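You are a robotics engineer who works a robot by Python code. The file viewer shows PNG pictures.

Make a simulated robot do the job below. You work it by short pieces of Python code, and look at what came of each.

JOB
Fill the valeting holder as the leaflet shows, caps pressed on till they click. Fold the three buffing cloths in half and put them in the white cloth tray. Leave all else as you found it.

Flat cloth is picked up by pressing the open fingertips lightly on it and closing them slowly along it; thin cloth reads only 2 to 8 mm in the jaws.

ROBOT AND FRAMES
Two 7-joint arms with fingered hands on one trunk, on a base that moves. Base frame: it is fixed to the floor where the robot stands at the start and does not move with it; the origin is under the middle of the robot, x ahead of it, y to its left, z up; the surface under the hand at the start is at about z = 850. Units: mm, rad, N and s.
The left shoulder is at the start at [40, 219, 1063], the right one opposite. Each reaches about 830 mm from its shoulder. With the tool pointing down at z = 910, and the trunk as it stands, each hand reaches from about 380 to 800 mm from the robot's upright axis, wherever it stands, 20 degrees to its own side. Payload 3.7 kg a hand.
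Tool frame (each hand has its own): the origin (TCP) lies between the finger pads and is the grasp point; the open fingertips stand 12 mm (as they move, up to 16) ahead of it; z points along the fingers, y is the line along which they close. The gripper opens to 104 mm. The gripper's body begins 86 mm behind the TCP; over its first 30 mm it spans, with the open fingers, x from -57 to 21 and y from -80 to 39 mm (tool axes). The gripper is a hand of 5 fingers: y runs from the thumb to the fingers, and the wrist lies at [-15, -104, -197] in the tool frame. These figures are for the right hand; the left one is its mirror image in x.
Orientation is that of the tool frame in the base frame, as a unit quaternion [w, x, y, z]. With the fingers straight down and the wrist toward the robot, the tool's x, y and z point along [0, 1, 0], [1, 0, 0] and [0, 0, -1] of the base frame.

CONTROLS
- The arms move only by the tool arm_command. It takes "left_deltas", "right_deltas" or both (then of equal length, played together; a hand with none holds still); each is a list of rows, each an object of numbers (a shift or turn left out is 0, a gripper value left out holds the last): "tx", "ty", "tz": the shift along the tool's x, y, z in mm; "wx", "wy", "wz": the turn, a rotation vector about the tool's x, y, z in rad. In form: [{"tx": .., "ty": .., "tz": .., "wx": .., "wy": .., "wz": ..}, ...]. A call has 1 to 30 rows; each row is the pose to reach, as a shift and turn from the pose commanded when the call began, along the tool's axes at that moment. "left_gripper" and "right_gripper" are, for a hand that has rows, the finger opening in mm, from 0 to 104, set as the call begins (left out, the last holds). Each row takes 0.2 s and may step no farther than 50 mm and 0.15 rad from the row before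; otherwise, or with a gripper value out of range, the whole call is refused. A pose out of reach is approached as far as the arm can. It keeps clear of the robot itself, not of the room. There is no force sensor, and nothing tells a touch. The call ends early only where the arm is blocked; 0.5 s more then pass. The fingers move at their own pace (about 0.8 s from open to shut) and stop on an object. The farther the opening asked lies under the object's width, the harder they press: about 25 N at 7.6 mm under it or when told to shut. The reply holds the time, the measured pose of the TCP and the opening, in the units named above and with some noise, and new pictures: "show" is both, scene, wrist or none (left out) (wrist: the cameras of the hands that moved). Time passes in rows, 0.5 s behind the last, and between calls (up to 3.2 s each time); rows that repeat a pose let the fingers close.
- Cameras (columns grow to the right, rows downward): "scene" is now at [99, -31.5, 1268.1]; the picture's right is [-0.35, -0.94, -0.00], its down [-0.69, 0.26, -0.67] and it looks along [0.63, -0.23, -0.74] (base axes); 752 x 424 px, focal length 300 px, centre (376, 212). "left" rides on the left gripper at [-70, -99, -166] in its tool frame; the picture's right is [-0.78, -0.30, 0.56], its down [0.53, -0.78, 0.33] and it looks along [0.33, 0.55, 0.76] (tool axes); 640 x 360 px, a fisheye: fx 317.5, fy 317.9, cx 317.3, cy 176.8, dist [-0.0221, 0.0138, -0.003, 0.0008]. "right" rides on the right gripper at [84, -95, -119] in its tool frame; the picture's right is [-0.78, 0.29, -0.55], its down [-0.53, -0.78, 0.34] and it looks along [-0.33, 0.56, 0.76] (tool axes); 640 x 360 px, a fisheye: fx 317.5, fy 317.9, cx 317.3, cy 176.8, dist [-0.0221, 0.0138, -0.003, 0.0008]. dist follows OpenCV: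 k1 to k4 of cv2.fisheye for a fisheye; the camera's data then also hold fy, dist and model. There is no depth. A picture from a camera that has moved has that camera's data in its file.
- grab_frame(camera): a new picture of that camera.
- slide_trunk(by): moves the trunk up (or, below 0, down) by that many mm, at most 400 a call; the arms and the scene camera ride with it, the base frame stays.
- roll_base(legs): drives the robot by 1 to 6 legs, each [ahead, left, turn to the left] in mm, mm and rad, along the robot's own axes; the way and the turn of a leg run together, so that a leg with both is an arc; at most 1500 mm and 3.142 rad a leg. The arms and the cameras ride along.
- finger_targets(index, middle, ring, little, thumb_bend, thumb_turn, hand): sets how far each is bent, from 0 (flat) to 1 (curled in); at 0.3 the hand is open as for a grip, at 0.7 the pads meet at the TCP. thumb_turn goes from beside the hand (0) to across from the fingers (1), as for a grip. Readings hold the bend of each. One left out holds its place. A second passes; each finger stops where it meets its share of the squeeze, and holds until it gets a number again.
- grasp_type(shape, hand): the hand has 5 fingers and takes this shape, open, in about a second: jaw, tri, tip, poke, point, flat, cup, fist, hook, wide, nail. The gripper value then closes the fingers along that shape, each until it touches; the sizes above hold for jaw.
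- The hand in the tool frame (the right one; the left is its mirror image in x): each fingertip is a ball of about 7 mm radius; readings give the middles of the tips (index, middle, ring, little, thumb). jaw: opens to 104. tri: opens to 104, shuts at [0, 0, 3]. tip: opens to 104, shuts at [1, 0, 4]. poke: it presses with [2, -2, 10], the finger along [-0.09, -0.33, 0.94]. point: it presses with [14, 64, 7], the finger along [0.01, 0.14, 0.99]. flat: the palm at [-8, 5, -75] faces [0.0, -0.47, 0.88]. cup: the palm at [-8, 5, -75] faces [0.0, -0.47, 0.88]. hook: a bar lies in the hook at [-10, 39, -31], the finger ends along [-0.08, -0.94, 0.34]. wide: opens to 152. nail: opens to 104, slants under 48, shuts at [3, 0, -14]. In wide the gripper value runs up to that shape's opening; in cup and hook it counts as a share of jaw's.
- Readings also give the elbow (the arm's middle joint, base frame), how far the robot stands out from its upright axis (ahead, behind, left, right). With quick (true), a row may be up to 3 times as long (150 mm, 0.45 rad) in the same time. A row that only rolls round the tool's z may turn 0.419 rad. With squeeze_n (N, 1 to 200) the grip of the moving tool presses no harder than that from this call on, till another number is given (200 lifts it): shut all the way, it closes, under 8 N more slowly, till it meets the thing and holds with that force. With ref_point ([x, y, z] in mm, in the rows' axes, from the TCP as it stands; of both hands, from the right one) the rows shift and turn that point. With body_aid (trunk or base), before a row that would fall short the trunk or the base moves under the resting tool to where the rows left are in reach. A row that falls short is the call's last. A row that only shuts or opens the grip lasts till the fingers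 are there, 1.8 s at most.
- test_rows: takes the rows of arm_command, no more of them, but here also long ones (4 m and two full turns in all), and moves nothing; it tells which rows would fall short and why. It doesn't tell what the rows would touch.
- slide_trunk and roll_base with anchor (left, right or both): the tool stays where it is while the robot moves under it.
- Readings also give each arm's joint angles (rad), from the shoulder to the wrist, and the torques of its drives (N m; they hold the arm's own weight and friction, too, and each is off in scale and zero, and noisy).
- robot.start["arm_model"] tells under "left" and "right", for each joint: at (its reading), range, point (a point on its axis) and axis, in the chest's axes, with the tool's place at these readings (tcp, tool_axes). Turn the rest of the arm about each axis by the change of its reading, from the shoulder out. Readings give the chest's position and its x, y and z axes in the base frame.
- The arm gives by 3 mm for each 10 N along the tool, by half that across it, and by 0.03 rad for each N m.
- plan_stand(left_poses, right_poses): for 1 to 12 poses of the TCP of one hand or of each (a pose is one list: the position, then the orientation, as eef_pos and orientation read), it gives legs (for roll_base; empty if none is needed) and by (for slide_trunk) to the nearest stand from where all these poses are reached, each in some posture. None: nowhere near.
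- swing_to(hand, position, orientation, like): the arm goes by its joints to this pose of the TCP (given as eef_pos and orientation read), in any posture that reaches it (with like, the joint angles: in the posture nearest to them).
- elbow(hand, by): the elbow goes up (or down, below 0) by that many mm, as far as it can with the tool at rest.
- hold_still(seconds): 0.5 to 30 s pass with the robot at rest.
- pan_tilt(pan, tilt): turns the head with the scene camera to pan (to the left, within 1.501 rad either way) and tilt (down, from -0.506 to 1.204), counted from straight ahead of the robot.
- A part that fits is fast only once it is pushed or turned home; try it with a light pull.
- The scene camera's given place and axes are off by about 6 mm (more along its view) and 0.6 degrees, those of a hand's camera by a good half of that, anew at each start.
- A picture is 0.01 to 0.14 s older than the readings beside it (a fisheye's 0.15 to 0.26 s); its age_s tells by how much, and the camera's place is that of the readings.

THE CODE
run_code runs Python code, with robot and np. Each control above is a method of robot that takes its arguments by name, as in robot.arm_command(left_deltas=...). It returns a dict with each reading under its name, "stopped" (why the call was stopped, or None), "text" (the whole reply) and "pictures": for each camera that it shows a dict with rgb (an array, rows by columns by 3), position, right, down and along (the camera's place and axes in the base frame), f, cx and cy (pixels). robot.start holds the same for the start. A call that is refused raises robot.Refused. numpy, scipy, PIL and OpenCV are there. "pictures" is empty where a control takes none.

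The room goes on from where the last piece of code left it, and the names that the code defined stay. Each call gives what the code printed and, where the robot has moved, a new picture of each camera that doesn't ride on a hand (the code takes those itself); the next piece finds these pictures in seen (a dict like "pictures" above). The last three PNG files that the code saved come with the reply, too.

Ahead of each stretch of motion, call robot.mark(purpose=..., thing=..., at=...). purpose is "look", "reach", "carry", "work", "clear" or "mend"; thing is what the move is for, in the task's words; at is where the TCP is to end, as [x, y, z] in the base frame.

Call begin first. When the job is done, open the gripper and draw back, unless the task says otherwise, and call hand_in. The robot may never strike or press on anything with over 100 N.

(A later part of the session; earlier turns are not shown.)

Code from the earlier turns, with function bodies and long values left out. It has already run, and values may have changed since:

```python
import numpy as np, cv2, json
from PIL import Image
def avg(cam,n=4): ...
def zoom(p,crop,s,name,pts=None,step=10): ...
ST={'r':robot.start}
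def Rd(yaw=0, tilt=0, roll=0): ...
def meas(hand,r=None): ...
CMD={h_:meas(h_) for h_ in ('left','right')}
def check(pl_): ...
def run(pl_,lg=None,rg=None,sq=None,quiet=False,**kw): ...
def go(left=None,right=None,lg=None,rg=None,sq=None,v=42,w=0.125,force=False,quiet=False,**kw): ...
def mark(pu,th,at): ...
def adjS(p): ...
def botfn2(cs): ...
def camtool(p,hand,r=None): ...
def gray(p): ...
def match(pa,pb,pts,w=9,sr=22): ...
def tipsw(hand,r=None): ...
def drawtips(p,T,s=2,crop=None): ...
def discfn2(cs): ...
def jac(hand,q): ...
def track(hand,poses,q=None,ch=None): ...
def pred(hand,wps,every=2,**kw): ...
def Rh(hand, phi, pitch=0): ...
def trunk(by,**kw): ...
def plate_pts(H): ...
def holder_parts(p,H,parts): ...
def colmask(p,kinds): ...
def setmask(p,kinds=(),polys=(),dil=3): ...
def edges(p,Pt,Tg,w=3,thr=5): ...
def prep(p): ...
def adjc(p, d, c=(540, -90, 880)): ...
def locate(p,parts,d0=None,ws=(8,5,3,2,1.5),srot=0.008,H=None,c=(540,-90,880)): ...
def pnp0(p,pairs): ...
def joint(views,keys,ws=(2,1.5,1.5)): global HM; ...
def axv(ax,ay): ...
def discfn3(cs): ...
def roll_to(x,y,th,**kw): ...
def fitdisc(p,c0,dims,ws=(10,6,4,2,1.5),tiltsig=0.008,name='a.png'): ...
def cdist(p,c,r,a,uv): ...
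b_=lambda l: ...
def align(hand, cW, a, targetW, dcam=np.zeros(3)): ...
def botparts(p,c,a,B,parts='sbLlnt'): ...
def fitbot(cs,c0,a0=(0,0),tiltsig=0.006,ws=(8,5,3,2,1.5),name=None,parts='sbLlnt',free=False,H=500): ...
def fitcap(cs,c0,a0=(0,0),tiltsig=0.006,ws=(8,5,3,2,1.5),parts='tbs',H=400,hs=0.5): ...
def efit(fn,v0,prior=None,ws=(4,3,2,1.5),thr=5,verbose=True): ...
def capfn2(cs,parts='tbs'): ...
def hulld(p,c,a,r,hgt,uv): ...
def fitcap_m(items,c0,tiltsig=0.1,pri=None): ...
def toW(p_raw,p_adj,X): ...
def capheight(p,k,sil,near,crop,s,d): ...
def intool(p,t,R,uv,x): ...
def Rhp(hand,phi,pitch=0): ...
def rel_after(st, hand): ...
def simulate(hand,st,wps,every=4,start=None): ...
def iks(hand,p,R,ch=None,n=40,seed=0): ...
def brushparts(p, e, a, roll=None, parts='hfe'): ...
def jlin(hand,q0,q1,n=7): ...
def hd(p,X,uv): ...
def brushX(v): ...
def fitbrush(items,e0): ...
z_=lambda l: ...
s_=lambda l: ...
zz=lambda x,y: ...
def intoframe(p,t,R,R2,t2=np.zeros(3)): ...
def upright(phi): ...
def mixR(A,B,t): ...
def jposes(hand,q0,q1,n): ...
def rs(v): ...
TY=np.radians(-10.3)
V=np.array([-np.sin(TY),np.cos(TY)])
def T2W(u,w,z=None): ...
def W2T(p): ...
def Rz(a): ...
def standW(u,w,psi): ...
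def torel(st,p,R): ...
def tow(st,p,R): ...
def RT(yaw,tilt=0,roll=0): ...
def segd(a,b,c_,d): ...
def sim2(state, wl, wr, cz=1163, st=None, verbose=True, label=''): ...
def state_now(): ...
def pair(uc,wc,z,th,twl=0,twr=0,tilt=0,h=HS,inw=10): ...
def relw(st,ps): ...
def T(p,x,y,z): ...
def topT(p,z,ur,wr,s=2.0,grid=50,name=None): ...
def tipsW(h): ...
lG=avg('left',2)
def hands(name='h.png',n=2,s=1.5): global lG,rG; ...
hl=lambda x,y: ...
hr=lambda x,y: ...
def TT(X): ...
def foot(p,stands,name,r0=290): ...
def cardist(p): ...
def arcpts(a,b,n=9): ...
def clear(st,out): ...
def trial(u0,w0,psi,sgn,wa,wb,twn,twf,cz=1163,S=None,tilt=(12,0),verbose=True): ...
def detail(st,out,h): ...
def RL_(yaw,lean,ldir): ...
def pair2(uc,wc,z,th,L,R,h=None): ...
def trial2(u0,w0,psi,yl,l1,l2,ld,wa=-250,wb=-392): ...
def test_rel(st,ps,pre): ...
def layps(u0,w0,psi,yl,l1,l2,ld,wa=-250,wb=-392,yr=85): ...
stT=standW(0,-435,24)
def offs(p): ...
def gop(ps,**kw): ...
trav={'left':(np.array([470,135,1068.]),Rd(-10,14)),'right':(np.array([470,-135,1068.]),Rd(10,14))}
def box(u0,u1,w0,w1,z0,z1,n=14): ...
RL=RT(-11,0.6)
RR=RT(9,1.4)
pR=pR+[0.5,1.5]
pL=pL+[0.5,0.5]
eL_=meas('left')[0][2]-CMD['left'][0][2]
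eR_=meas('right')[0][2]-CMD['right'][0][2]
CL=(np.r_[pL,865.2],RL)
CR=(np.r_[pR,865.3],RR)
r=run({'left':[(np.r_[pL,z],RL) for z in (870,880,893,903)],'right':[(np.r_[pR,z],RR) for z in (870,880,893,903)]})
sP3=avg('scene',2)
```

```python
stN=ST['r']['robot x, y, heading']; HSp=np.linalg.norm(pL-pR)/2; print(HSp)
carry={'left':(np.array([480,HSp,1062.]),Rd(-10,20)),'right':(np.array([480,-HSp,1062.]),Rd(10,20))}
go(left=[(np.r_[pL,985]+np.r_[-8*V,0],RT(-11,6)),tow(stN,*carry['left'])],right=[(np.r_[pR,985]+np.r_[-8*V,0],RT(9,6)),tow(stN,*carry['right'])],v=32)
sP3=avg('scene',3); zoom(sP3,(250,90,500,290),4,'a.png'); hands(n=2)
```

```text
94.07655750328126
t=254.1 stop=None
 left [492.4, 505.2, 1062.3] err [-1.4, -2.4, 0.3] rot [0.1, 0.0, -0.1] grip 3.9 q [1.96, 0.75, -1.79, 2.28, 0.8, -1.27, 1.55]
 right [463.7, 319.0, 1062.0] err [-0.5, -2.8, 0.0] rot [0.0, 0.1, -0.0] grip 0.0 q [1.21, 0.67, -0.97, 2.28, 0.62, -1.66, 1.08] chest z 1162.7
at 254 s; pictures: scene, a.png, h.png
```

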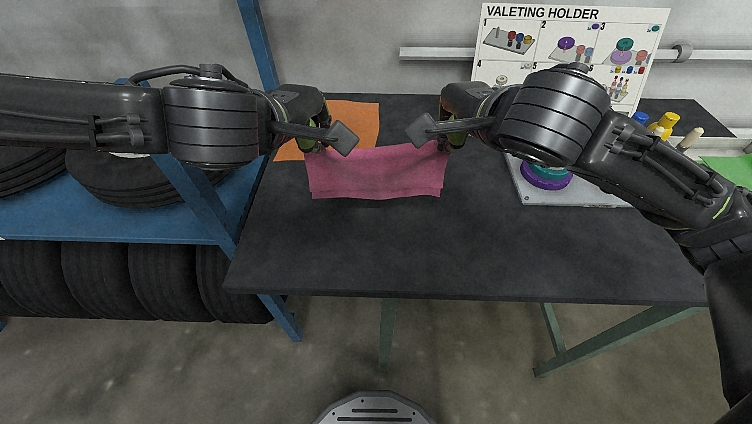

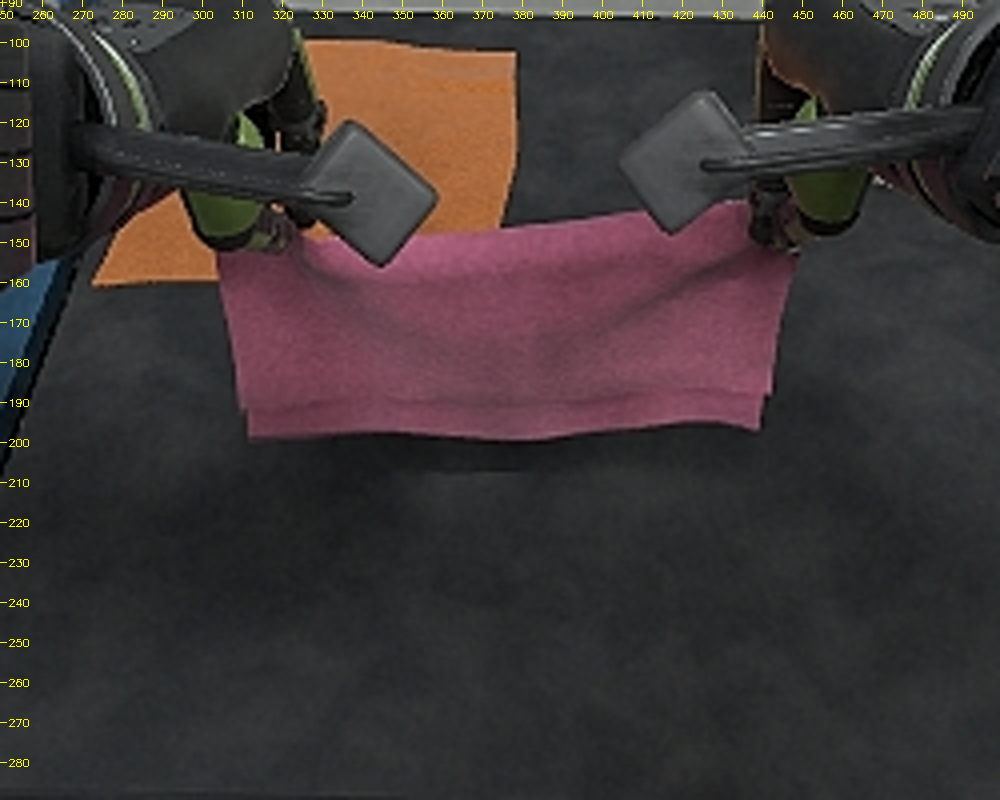

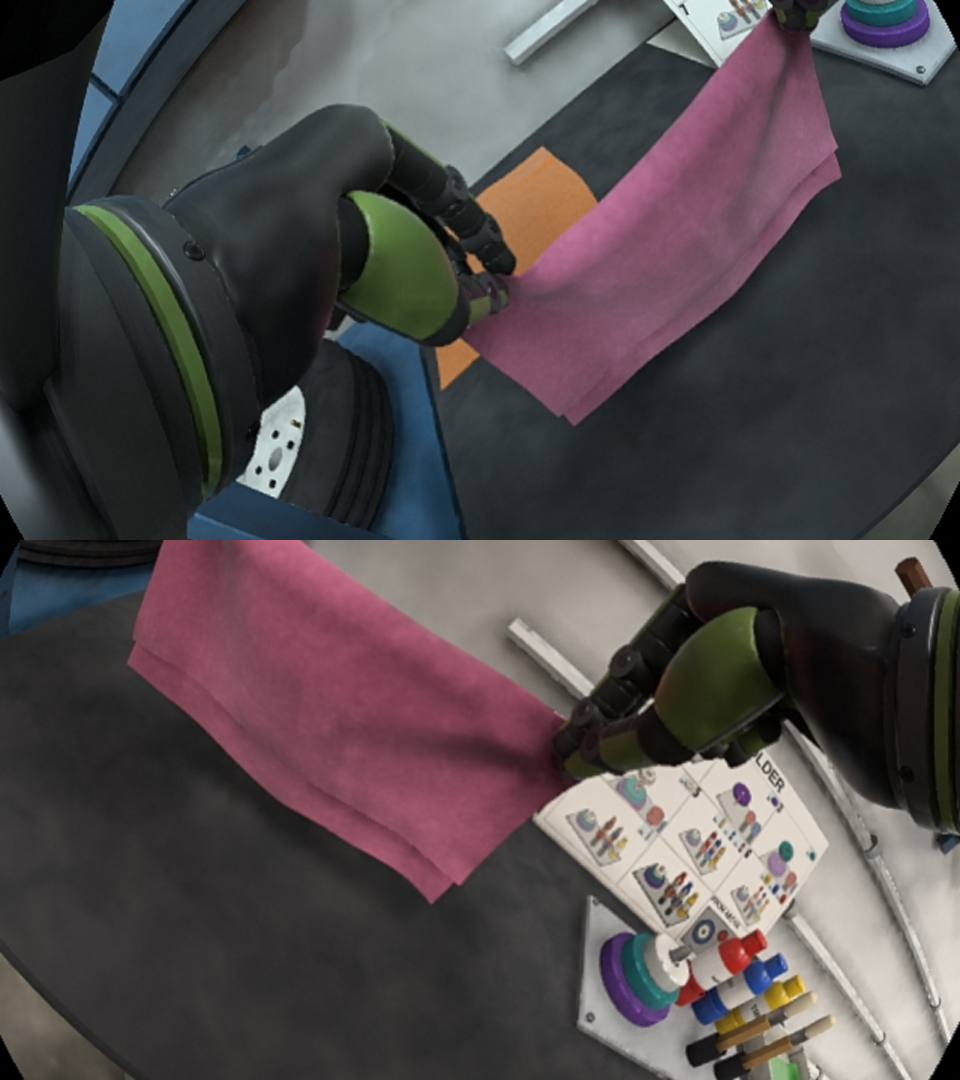

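```python
def basenow():
    r=ST['r']; return (*W2T(np.array(r['robot x, y, heading'][:2])),np.degrees(r['robot x, y, heading'][2]-TY))
A=arcpts(basenow(),(0,-435,24),19); lg_=min(min(np.hypot(*(p-[276,-178])),np.hypot(*(p-[277,452]))) for p,h in A); print('leg',lg_, 'max u of cloth beside holder',max((p+Rz(np.radians(h))[:2,:2]@[485,y])[0] for p,h in A for y in (-130,130) if -120<(p+Rz(np.radians(h))[:2,:2]@[485,y])[1]<170))
assert lg_>318
mark('carry','pink cloth',list(T2W(595,-358,890).round()))
r=roll_to(*stT); print(r['stopped'],basenow())
HSg=HSp
cen=(W2T(CMD['left'][0])+W2T(CMD['right'][0]))/2; print(cen)
UC=504
if not r['stopped']:
    ps=[pair2(cen[0]+0.33*(UC-cen[0]),(2*cen[1]-232)/3,1060,46,(35,20,15),(52,17,24)),pair2(cen[0]+0.66*(UC-cen[0]),-232,1048,68,(55,19,-8),(70,12,24)),pair2(UC,-230,1018,90,(76,18,-30),(87,8,24))]
    gop([offs(p) for p in ps],v=30,w=0.1)
sT=avg('scene',3); zoom(sT,(300,110,540,320),4,'a.png'); hands(n=2)
```

```text
leg 330.8074216965879 max u of cloth beside holder 426.529268007464
[-120.73373240271148, -920.213272259483, 0.3971101075232232] [-78.7, -404.7, 0.238]
t=259.8 stop=None
 left [364.4, -200.5, 1062.2] err [0.0, 0.0, 0.0] rot [0.0, 0.0, 0.0] grip 3.6 q [1.96, 0.75, -1.79, 2.28, 0.8, -1.26, 1.54]
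 right [409.4, -384.0, 1061.6] err [0.0, 0.0, 0.0] rot [0.0, 0.0, 0.0] grip 0.0 q [1.21, 0.67, -0.97, 2.28, 0.62, -1.66, 1.08] chest z 1162.8
None (np.float64(-5.070496027783042), np.float64(-412.250009181361), np.float64(23.936395524113593))
[ 432.92 -218.36]
t=263.0 stop=None
 left [363.5, -300.0, 1017.9] err [0.3, -0.4, -0.1] rot [0.3, 0.2, -0.1] grip 3.1 q [1.84, 0.2, -1.68, 1.89, 1.28, -1.78, 2.64]
 right [548.3, -330.5, 1017.9] err [-0.0, -0.3, -0.1] rot [0.2, -0.3, -0.2] grip 0.0 q [1.35, 0.42, -0.99, 1.22, 1.38, -1.25, -0.47] chest z 1162.8
at 264 s; pictures: scene, a.png, h.png
```

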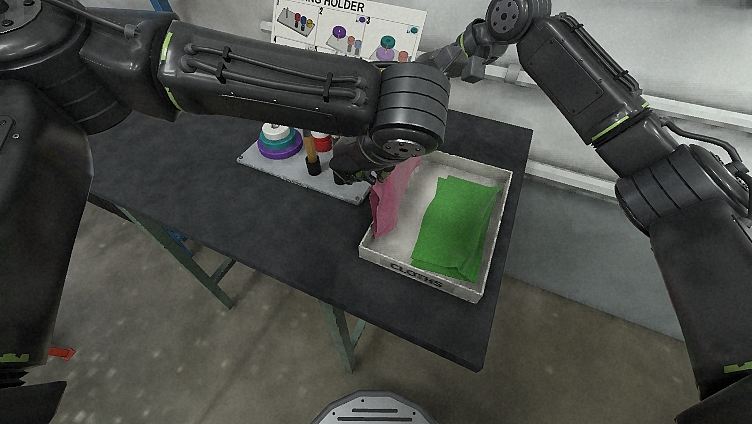

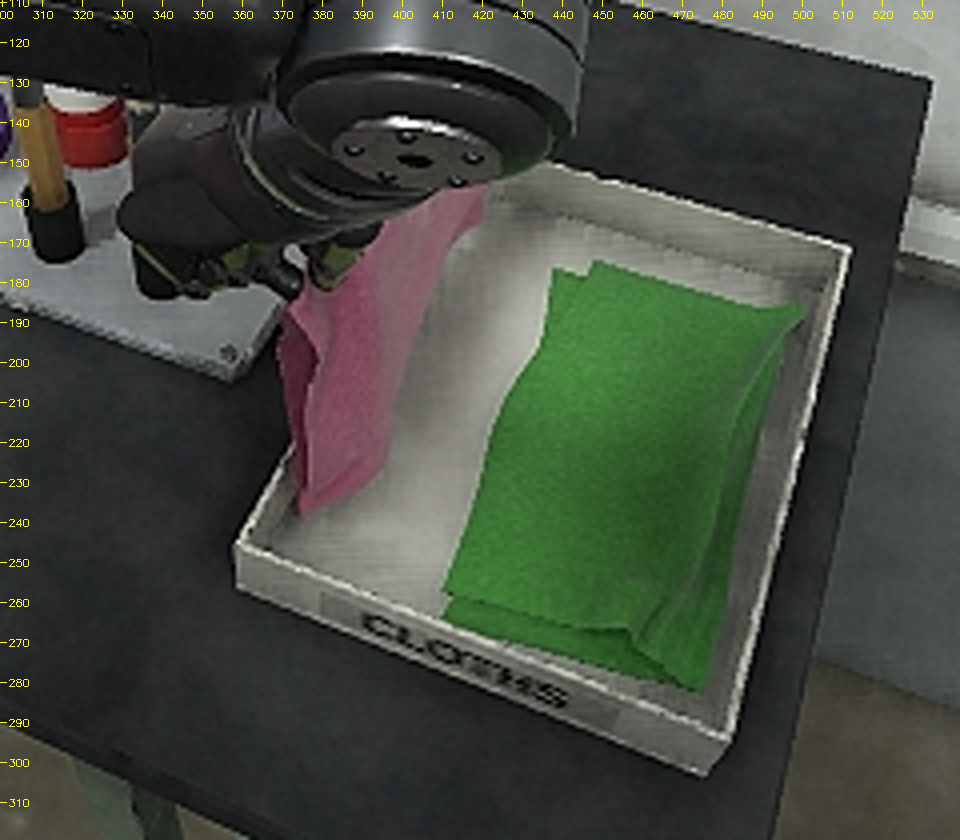

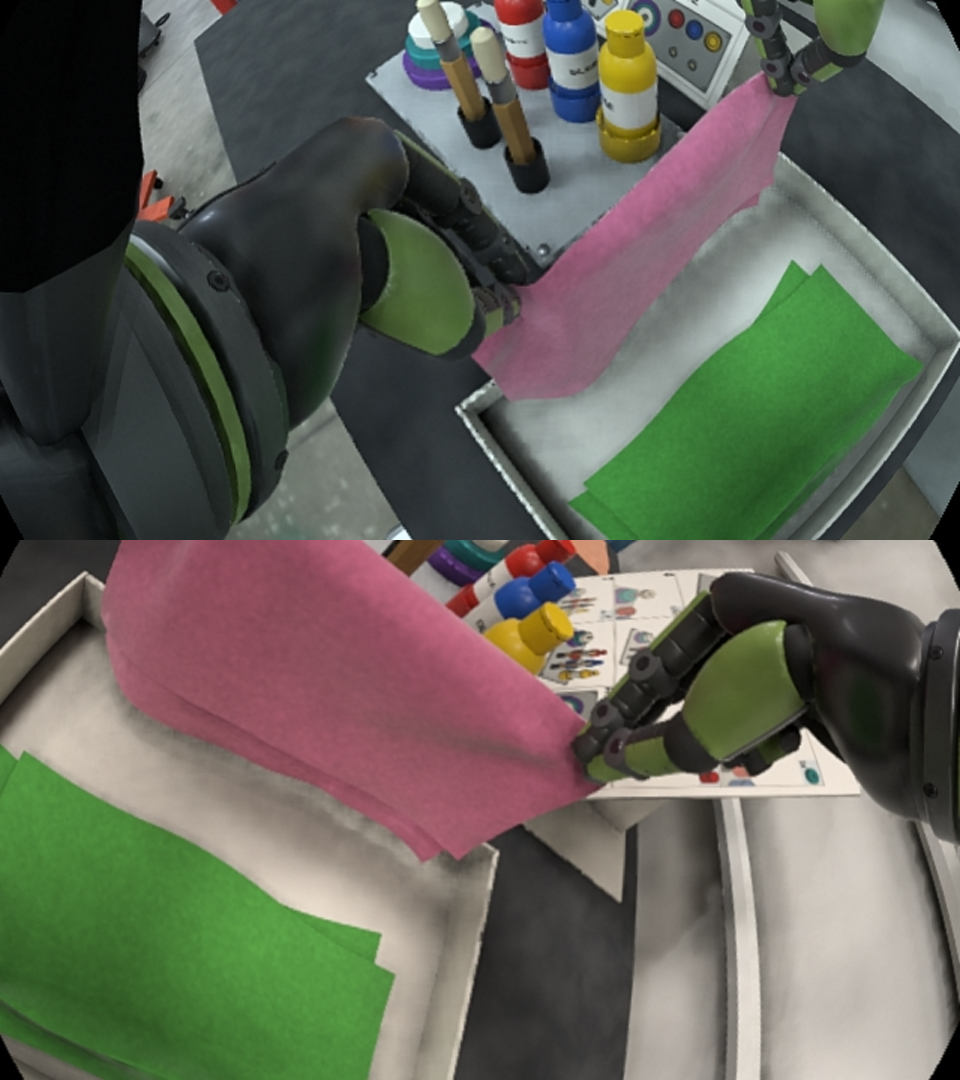

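```python
ps=[pair2(UC,-262,990,90,(76,15,-30),(87,6,24)),pair2(UC,-302,954,90,(76,12,-30),(87,4,24)),pair2(UC,-340,918,90,(76,9,-30),(87,2,24)),pair2(UC,-368,890,90,(76,7,-30),(87,0,24))]
gop([offs(p) for p in ps],v=20,w=0.1)
sT=avg('scene',3); zoom(sT,(300,110,540,320),4,'a.png'); hands(n=2)
```

```text
t=266.5 stop=None
 left [338.4, -435.6, 889.8] err [-0.1, -0.2, -0.2] rot [-0.0, -0.0, 0.0] grip 3.1 q [1.45, -0.3, -1.7, 1.44, 1.07, -1.95, 2.64]
 right [523.9, -466.3, 890.5] err [0.3, -0.3, 0.5] rot [0.1, 0.1, -0.1] grip 0.0 q [1.07, 0.72, -0.96, 1.33, 1.54, -1.2, -0.68] chest z 1162.8
at 267 s; pictures: scene, a.png, h.png
```

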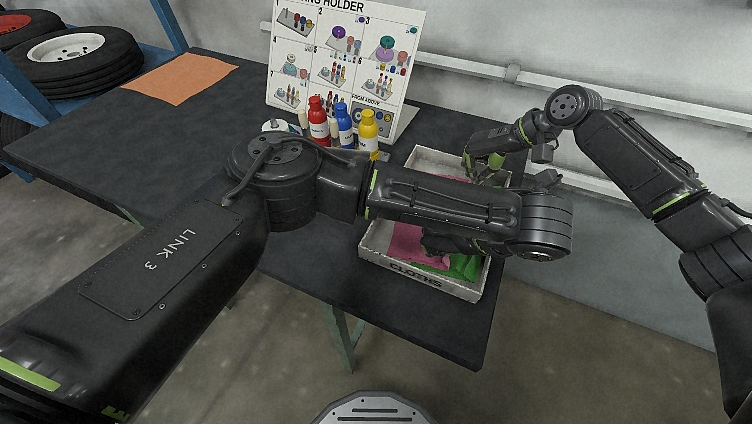

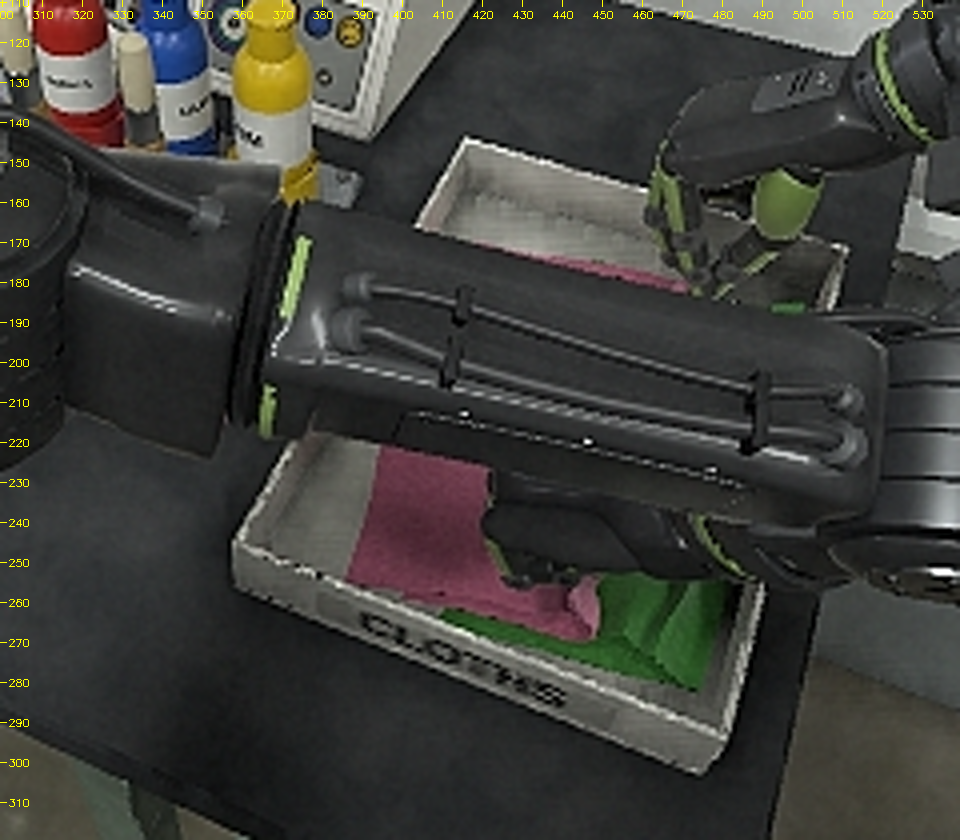

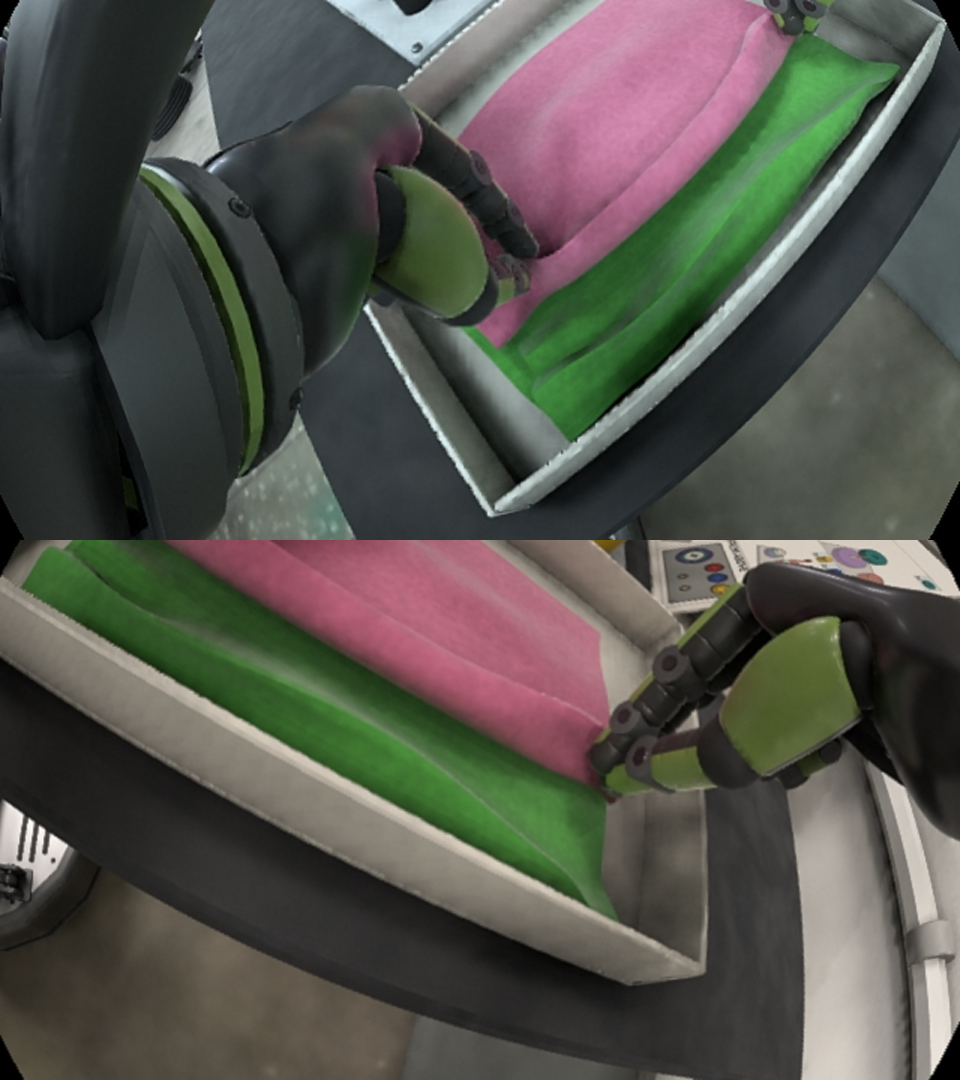

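```python
mark('clear','pink cloth',list(tow(ST['r']['robot x, y, heading'],*trav['right'])[0].round()))
cur=offs(pair2(UC,-368,890,90,(76,7,-30),(87,0,24)))
seq=[cur,cur]+[offs(pair2(UC,w_,z_,90,(75,8,-30),(87,0,24))) for w_,z_ in ((-375,891),(-384,894),(-390,902),(-390,920),(-388,940))]
pl_={h:[s_[h] for s_ in seq] for h in ('left','right')}; t=check(pl_); print(t[:60]); assert 'short' not in t
run(pl_,lg=24,rg=24)
sT=avg('scene',3); zoom(sT,(300,110,540,320),4,'a.png'); hands(n=2)
```

```text
every row is in reach
left fingertips at the last pose, as n
t=269.0 stop=None
 left [335.0, -455.6, 939.9] err [0.1, -0.6, -0.1] rot [-0.0, 0.1, -0.3] grip 23.6 q [1.52, -0.34, -1.61, 1.43, 1.1, -2.02, 2.61]
 right [520.2, -486.5, 940.8] err [0.1, -0.8, 0.8] rot [0.1, -0.0, -0.1] grip 25.2 q [1.13, 0.78, -0.92, 1.38, 1.57, -1.3, -0.65] chest z 1162.8
at 269 s; pictures: scene, a.png, h.png
```

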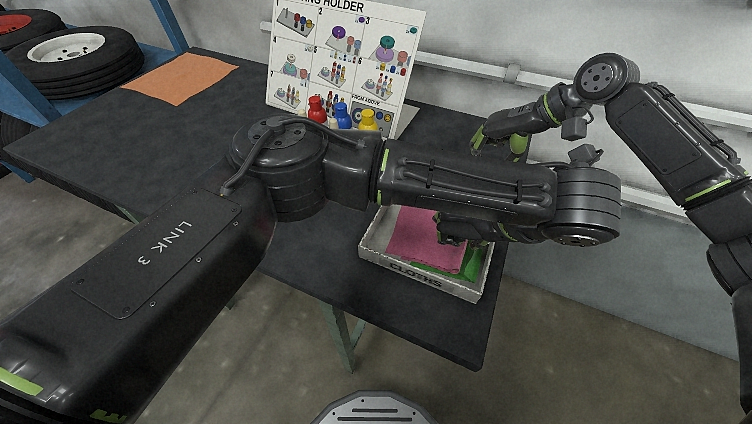

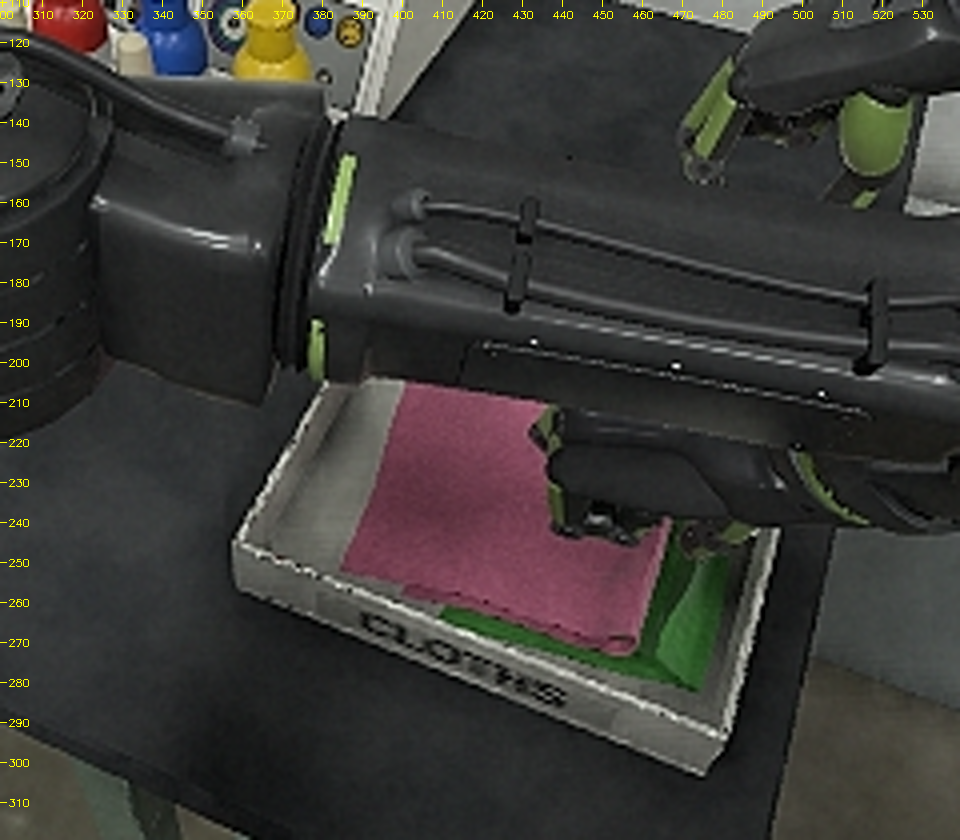

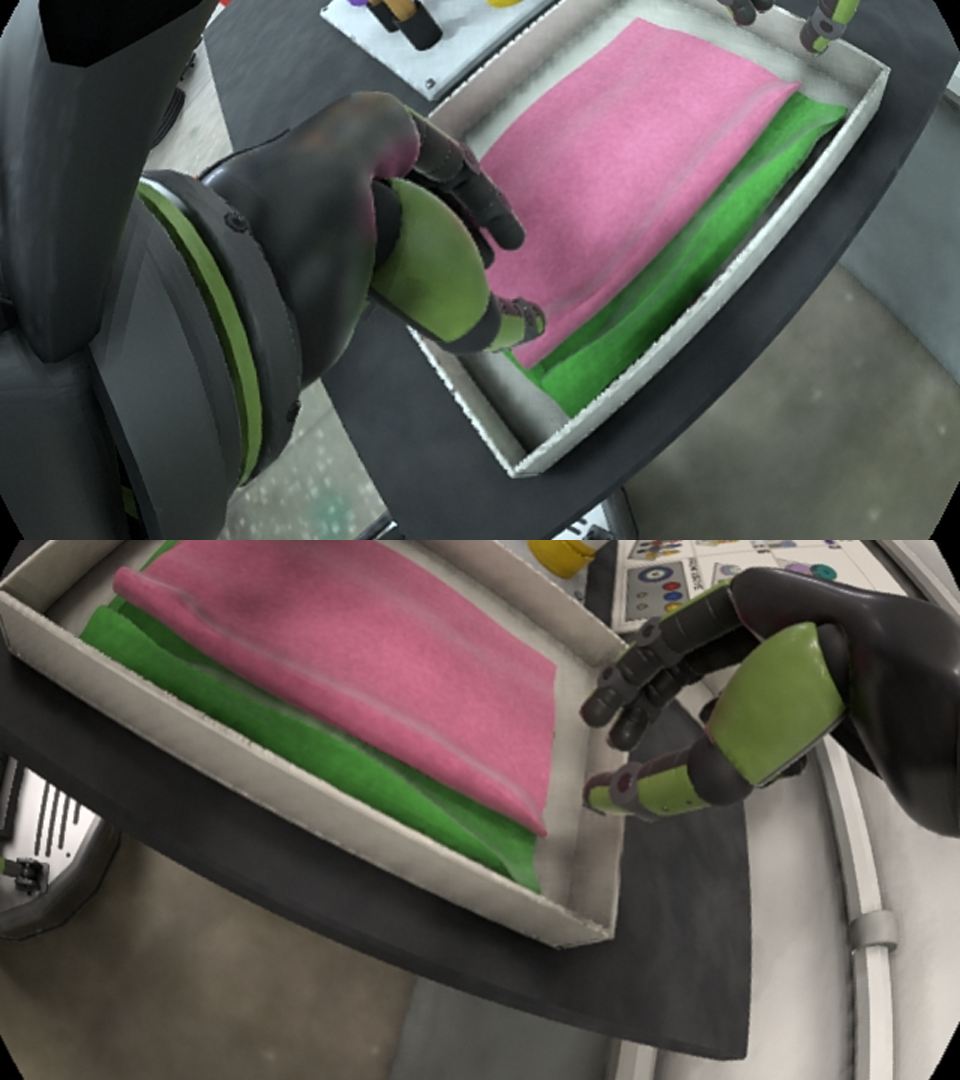

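```python
stN=ST['r']['robot x, y, heading']
mid=pair2(470,-310,1030,56,(40,20,5),(58,10,24),h=110)
go(left=[mid['left'],tow(stN,*trav['left'])],right=[mid['right'],tow(stN,*trav['right'])],lg=44,rg=44)
sT=avg('scene',6); zoom(sT,(340,130,530,320),6,'a.png'); topT(sT,868,(320,690),(-470,-190),3,50,'b.png'); hands(n=3)
```

```text
t=271.9 stop=None
 left [346.2, -162.7, 1068.3] err [-0.0, -0.0, 0.3] rot [-0.0, 0.1, -0.0] grip 43.0 q [2.03, 0.89, -1.82, 2.26, 1.0, -1.19, 1.37]
 right [410.0, -425.7, 1068.2] err [0.1, -0.6, 0.2] rot [0.0, -0.3, 0.0] grip 43.8 q [1.27, 0.8, -0.94, 2.28, 0.84, -1.63, 1.03] chest z 1163.0
at 272 s; pictures: scene, a.png, b.png, h.png
```

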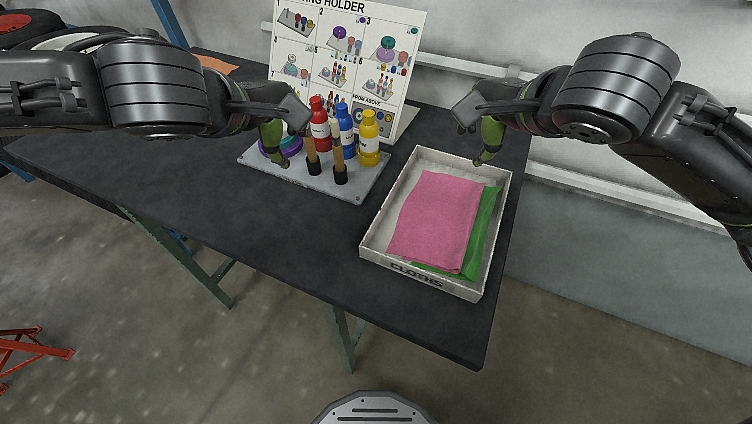

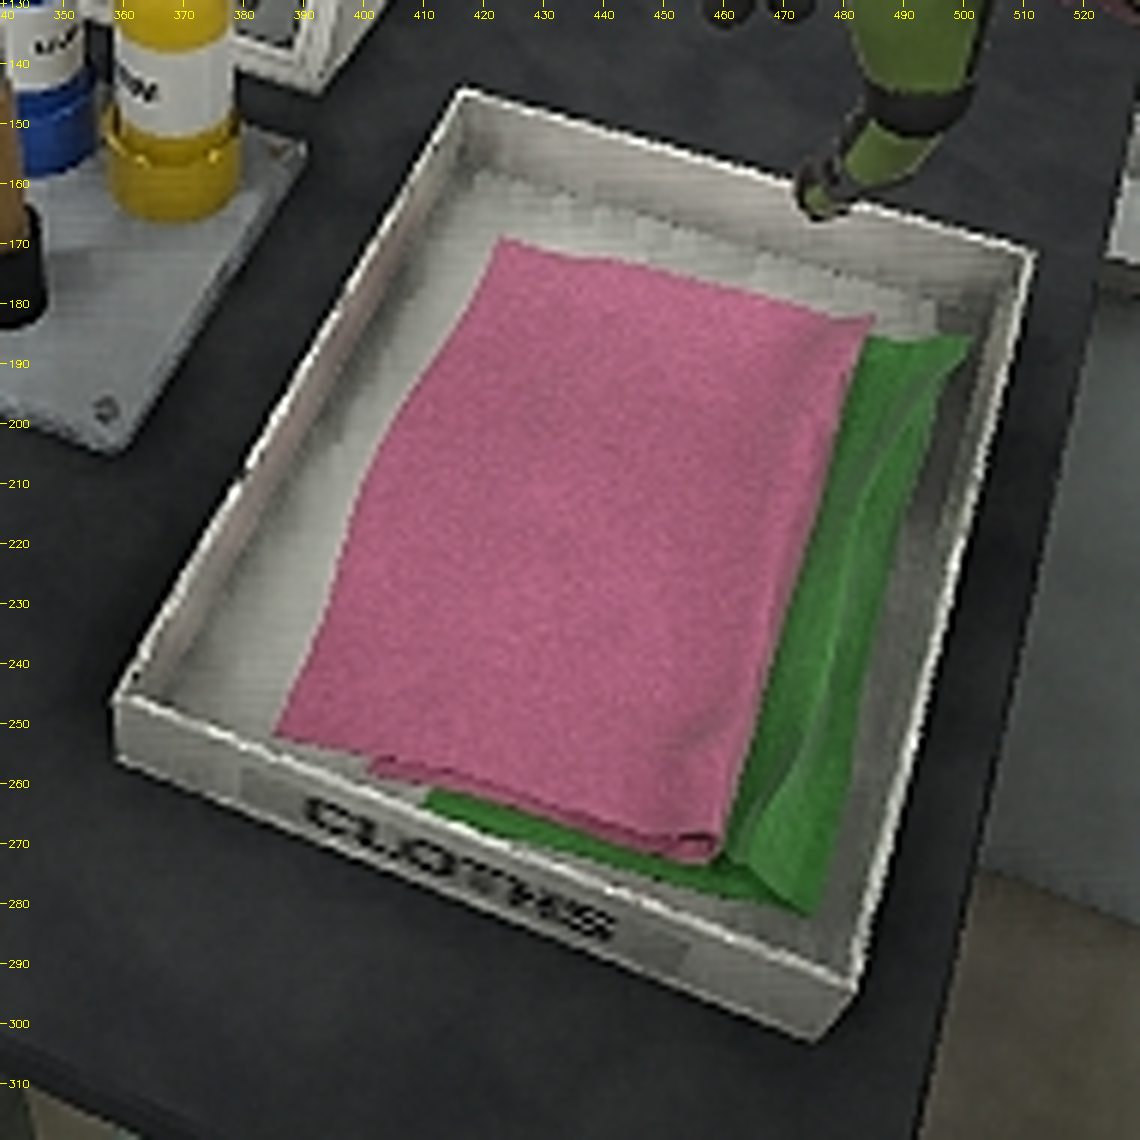

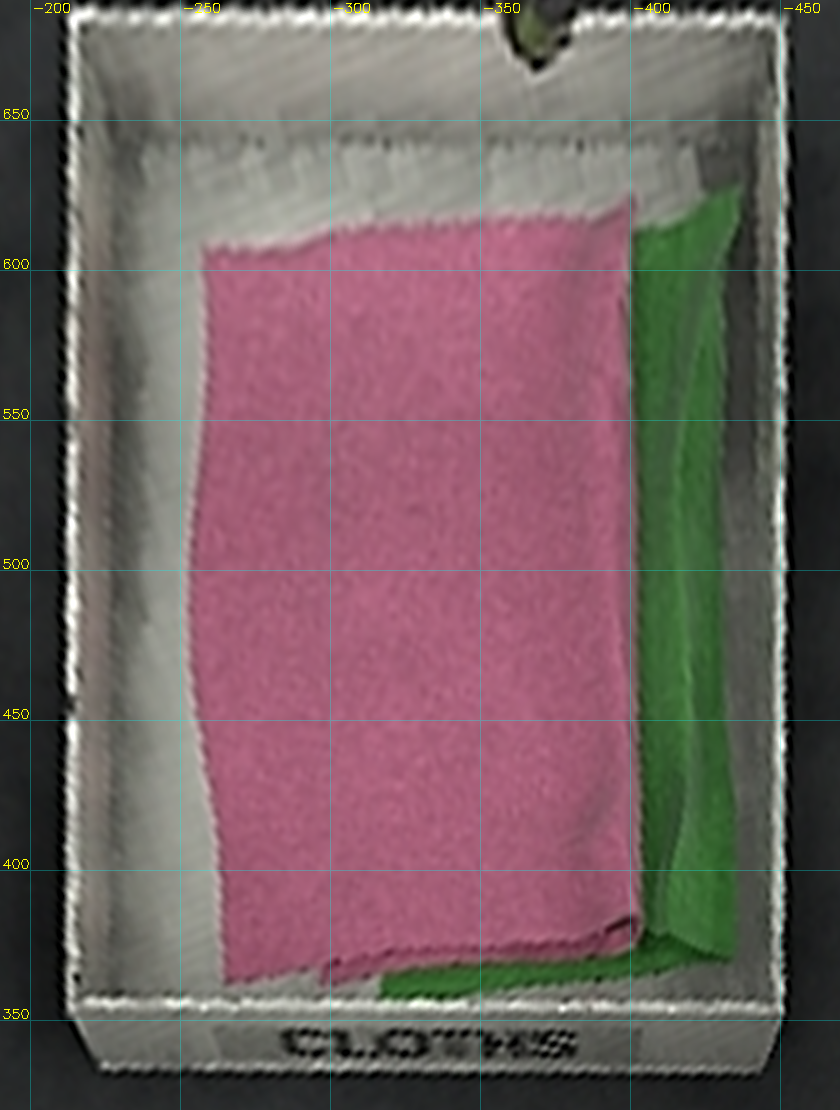

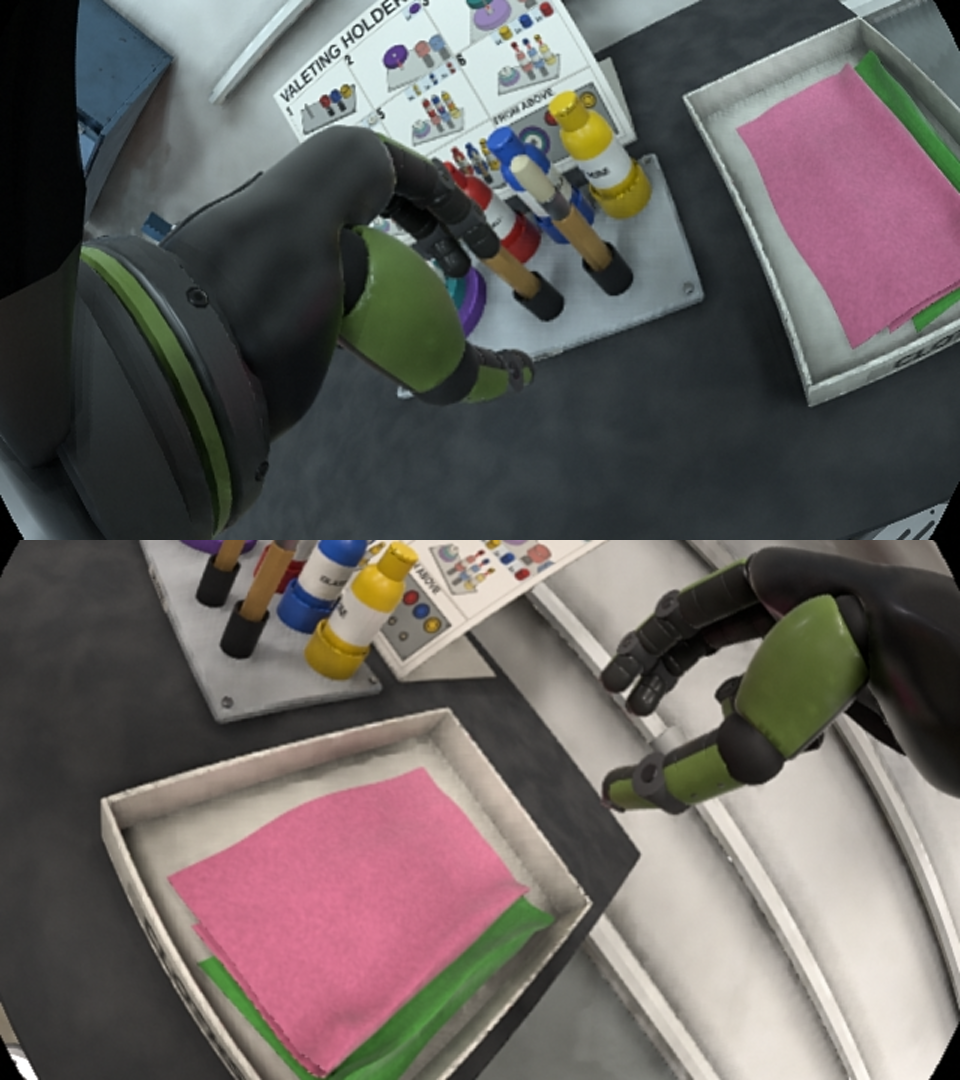

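```python
sT0=sT; lT0=lG
mark('work','pink cloth',list(T2W(493,-382,879).round()))
Rs=RT(0,0.8); ps_=T2W(493,-352)+[1,3]
go(right=[(np.r_[ps_,925],Rs),(np.r_[ps_,884],Rs)],rg=104)
base_e=meas('right')[0][2]-CMD['right'][0][2]
for z in (881,879,877,875):
    run({'right':[(np.r_[ps_,z],Rs)]}); e=meas('right')[0][2]-z
    if e-base_e>0.7: break
print(ST['r']['right_fingertips'])
sT=avg('scene',4); zoom(sT,(340,130,530,320),5,'a.png'); hands(n=2)
```

```text
t=273.9 stop=None
 right [422.8, -431.1, 884.4] err [-0.3, 0.4, 0.4] rot [-0.1, -0.0, -0.3] grip 95.3 q [1.0, 0.61, -1.18, 2.02, 0.49, -1.82, 1.53] chest z 1163.0
t=274.4 stop=None
 right [422.6, -431.0, 880.8] err [-0.5, 0.5, -0.2] rot [-0.1, 0.2, -0.3] grip 95.3 q [1.0, 0.61, -1.19, 2.02, 0.48, -1.82, 1.53] chest z 1163.0
t=275.1 stop=None
 right [422.8, -431.7, 879.6] err [-0.3, -0.2, 0.6] rot [0.1, -0.0, -0.2] grip 95.3 q [1.0, 0.61, -1.19, 2.02, 0.48, -1.81, 1.53] chest z 1163.0
t=275.7 stop=None
 right [422.7, -431.2, 877.2] err [-0.4, 0.3, 0.2] rot [0.1, -0.0, -0.2] grip 95.3 q [0.99, 0.61, -1.19, 2.01, 0.47, -1.81, 1.54] chest z 1163.0
t=276.1 stop=None
 right [422.7, -431.0, 875.9] err [-0.4, 0.5, 0.9] rot [0.1, -0.0, -0.2] grip 95.3 q [0.99, 0.61, -1.19, 2.01, 0.47, -1.8, 1.54] chest z 1163.0
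[[7.8, 57.2, 3.9], [-7.5, 58.0, 4.1], [-24.2, -7.1, -55.0], [-35.7, -8.8, -61.7], [-0.4, -60.3, 1.3]]
at 277 s; pictures: scene, a.png, h.png
```

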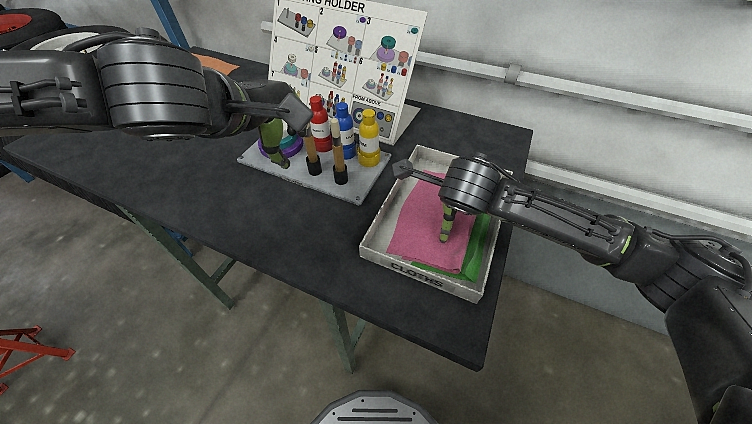

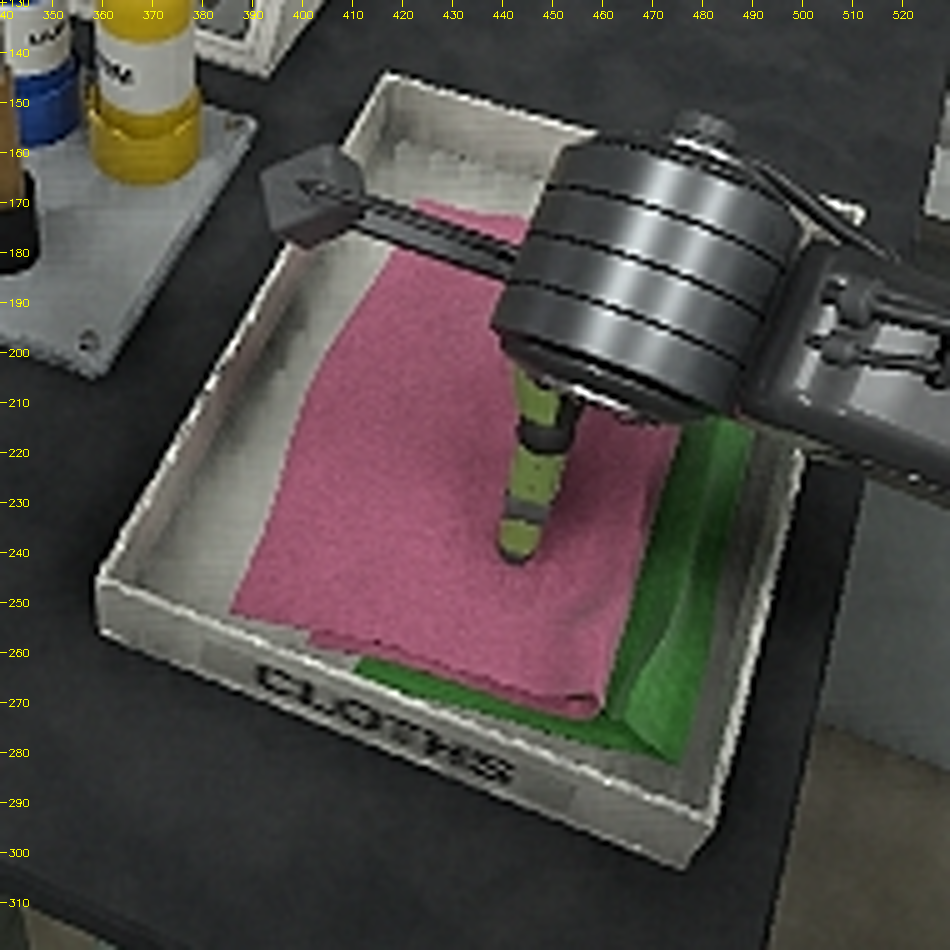

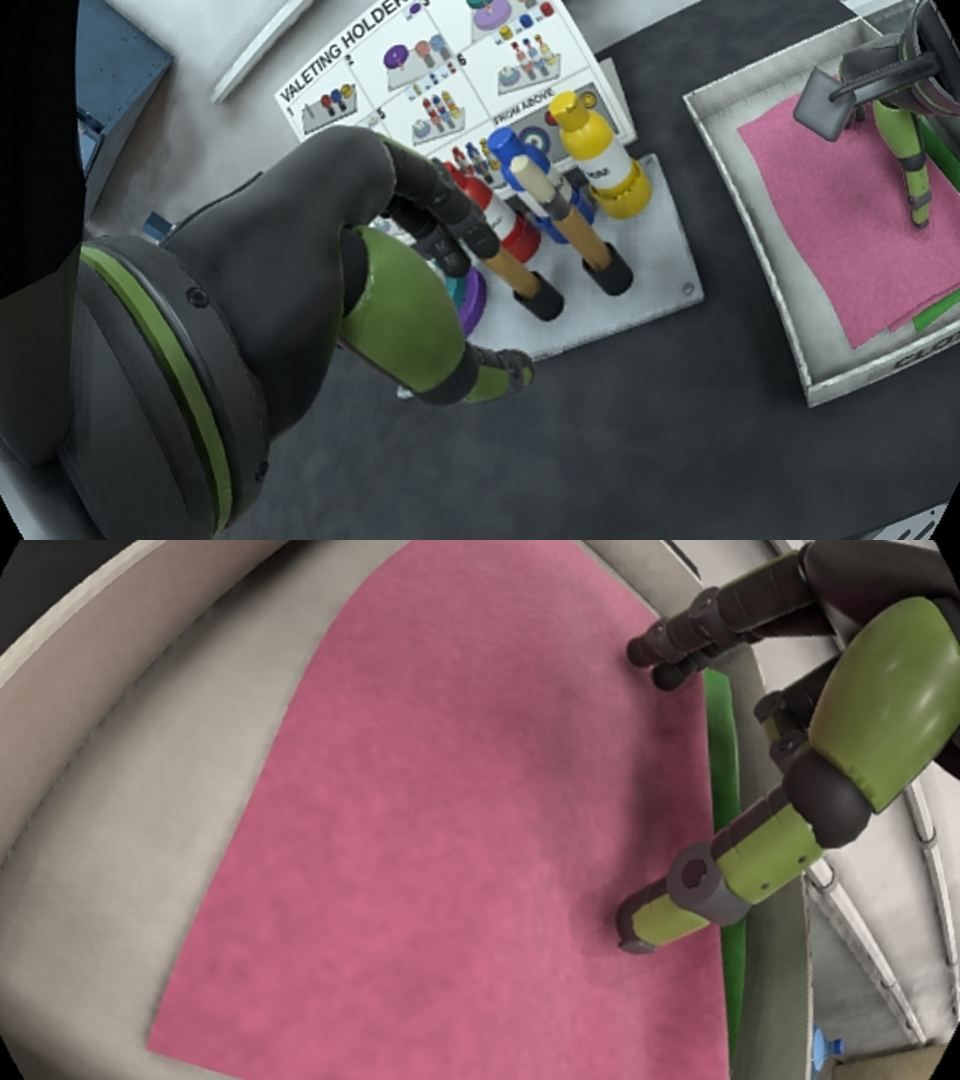

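```python
Rs=RT(0,1.3); zs=874.6
run({'right':[(np.r_[ps_-d*V,zs],Rs) for d in (0,4,9,14)]})
sT=avg('scene',5); 
a1=topT(sT0,868,(335,650),(-460,-230),2.4,50); a2=topT(sT,868,(335,650),(-460,-230),2.4,50); Image.fromarray(np.hstack([a1,a2])).save('b.png')
zoom(sT,(370,215,500,300),8,'a.png'); hands(n=2)
```

```text
t=280.6 stop=None
 right [420.7, -444.7, 874.4] err [0.1, 0.6, -0.2] rot [0.2, 0.1, -0.2] grip 95.3 q [0.97, 0.66, -1.19, 2.05, 0.47, -1.79, 1.54] chest z 1163.0
at 282 s; pictures: scene, b.png, a.png, h.png
```

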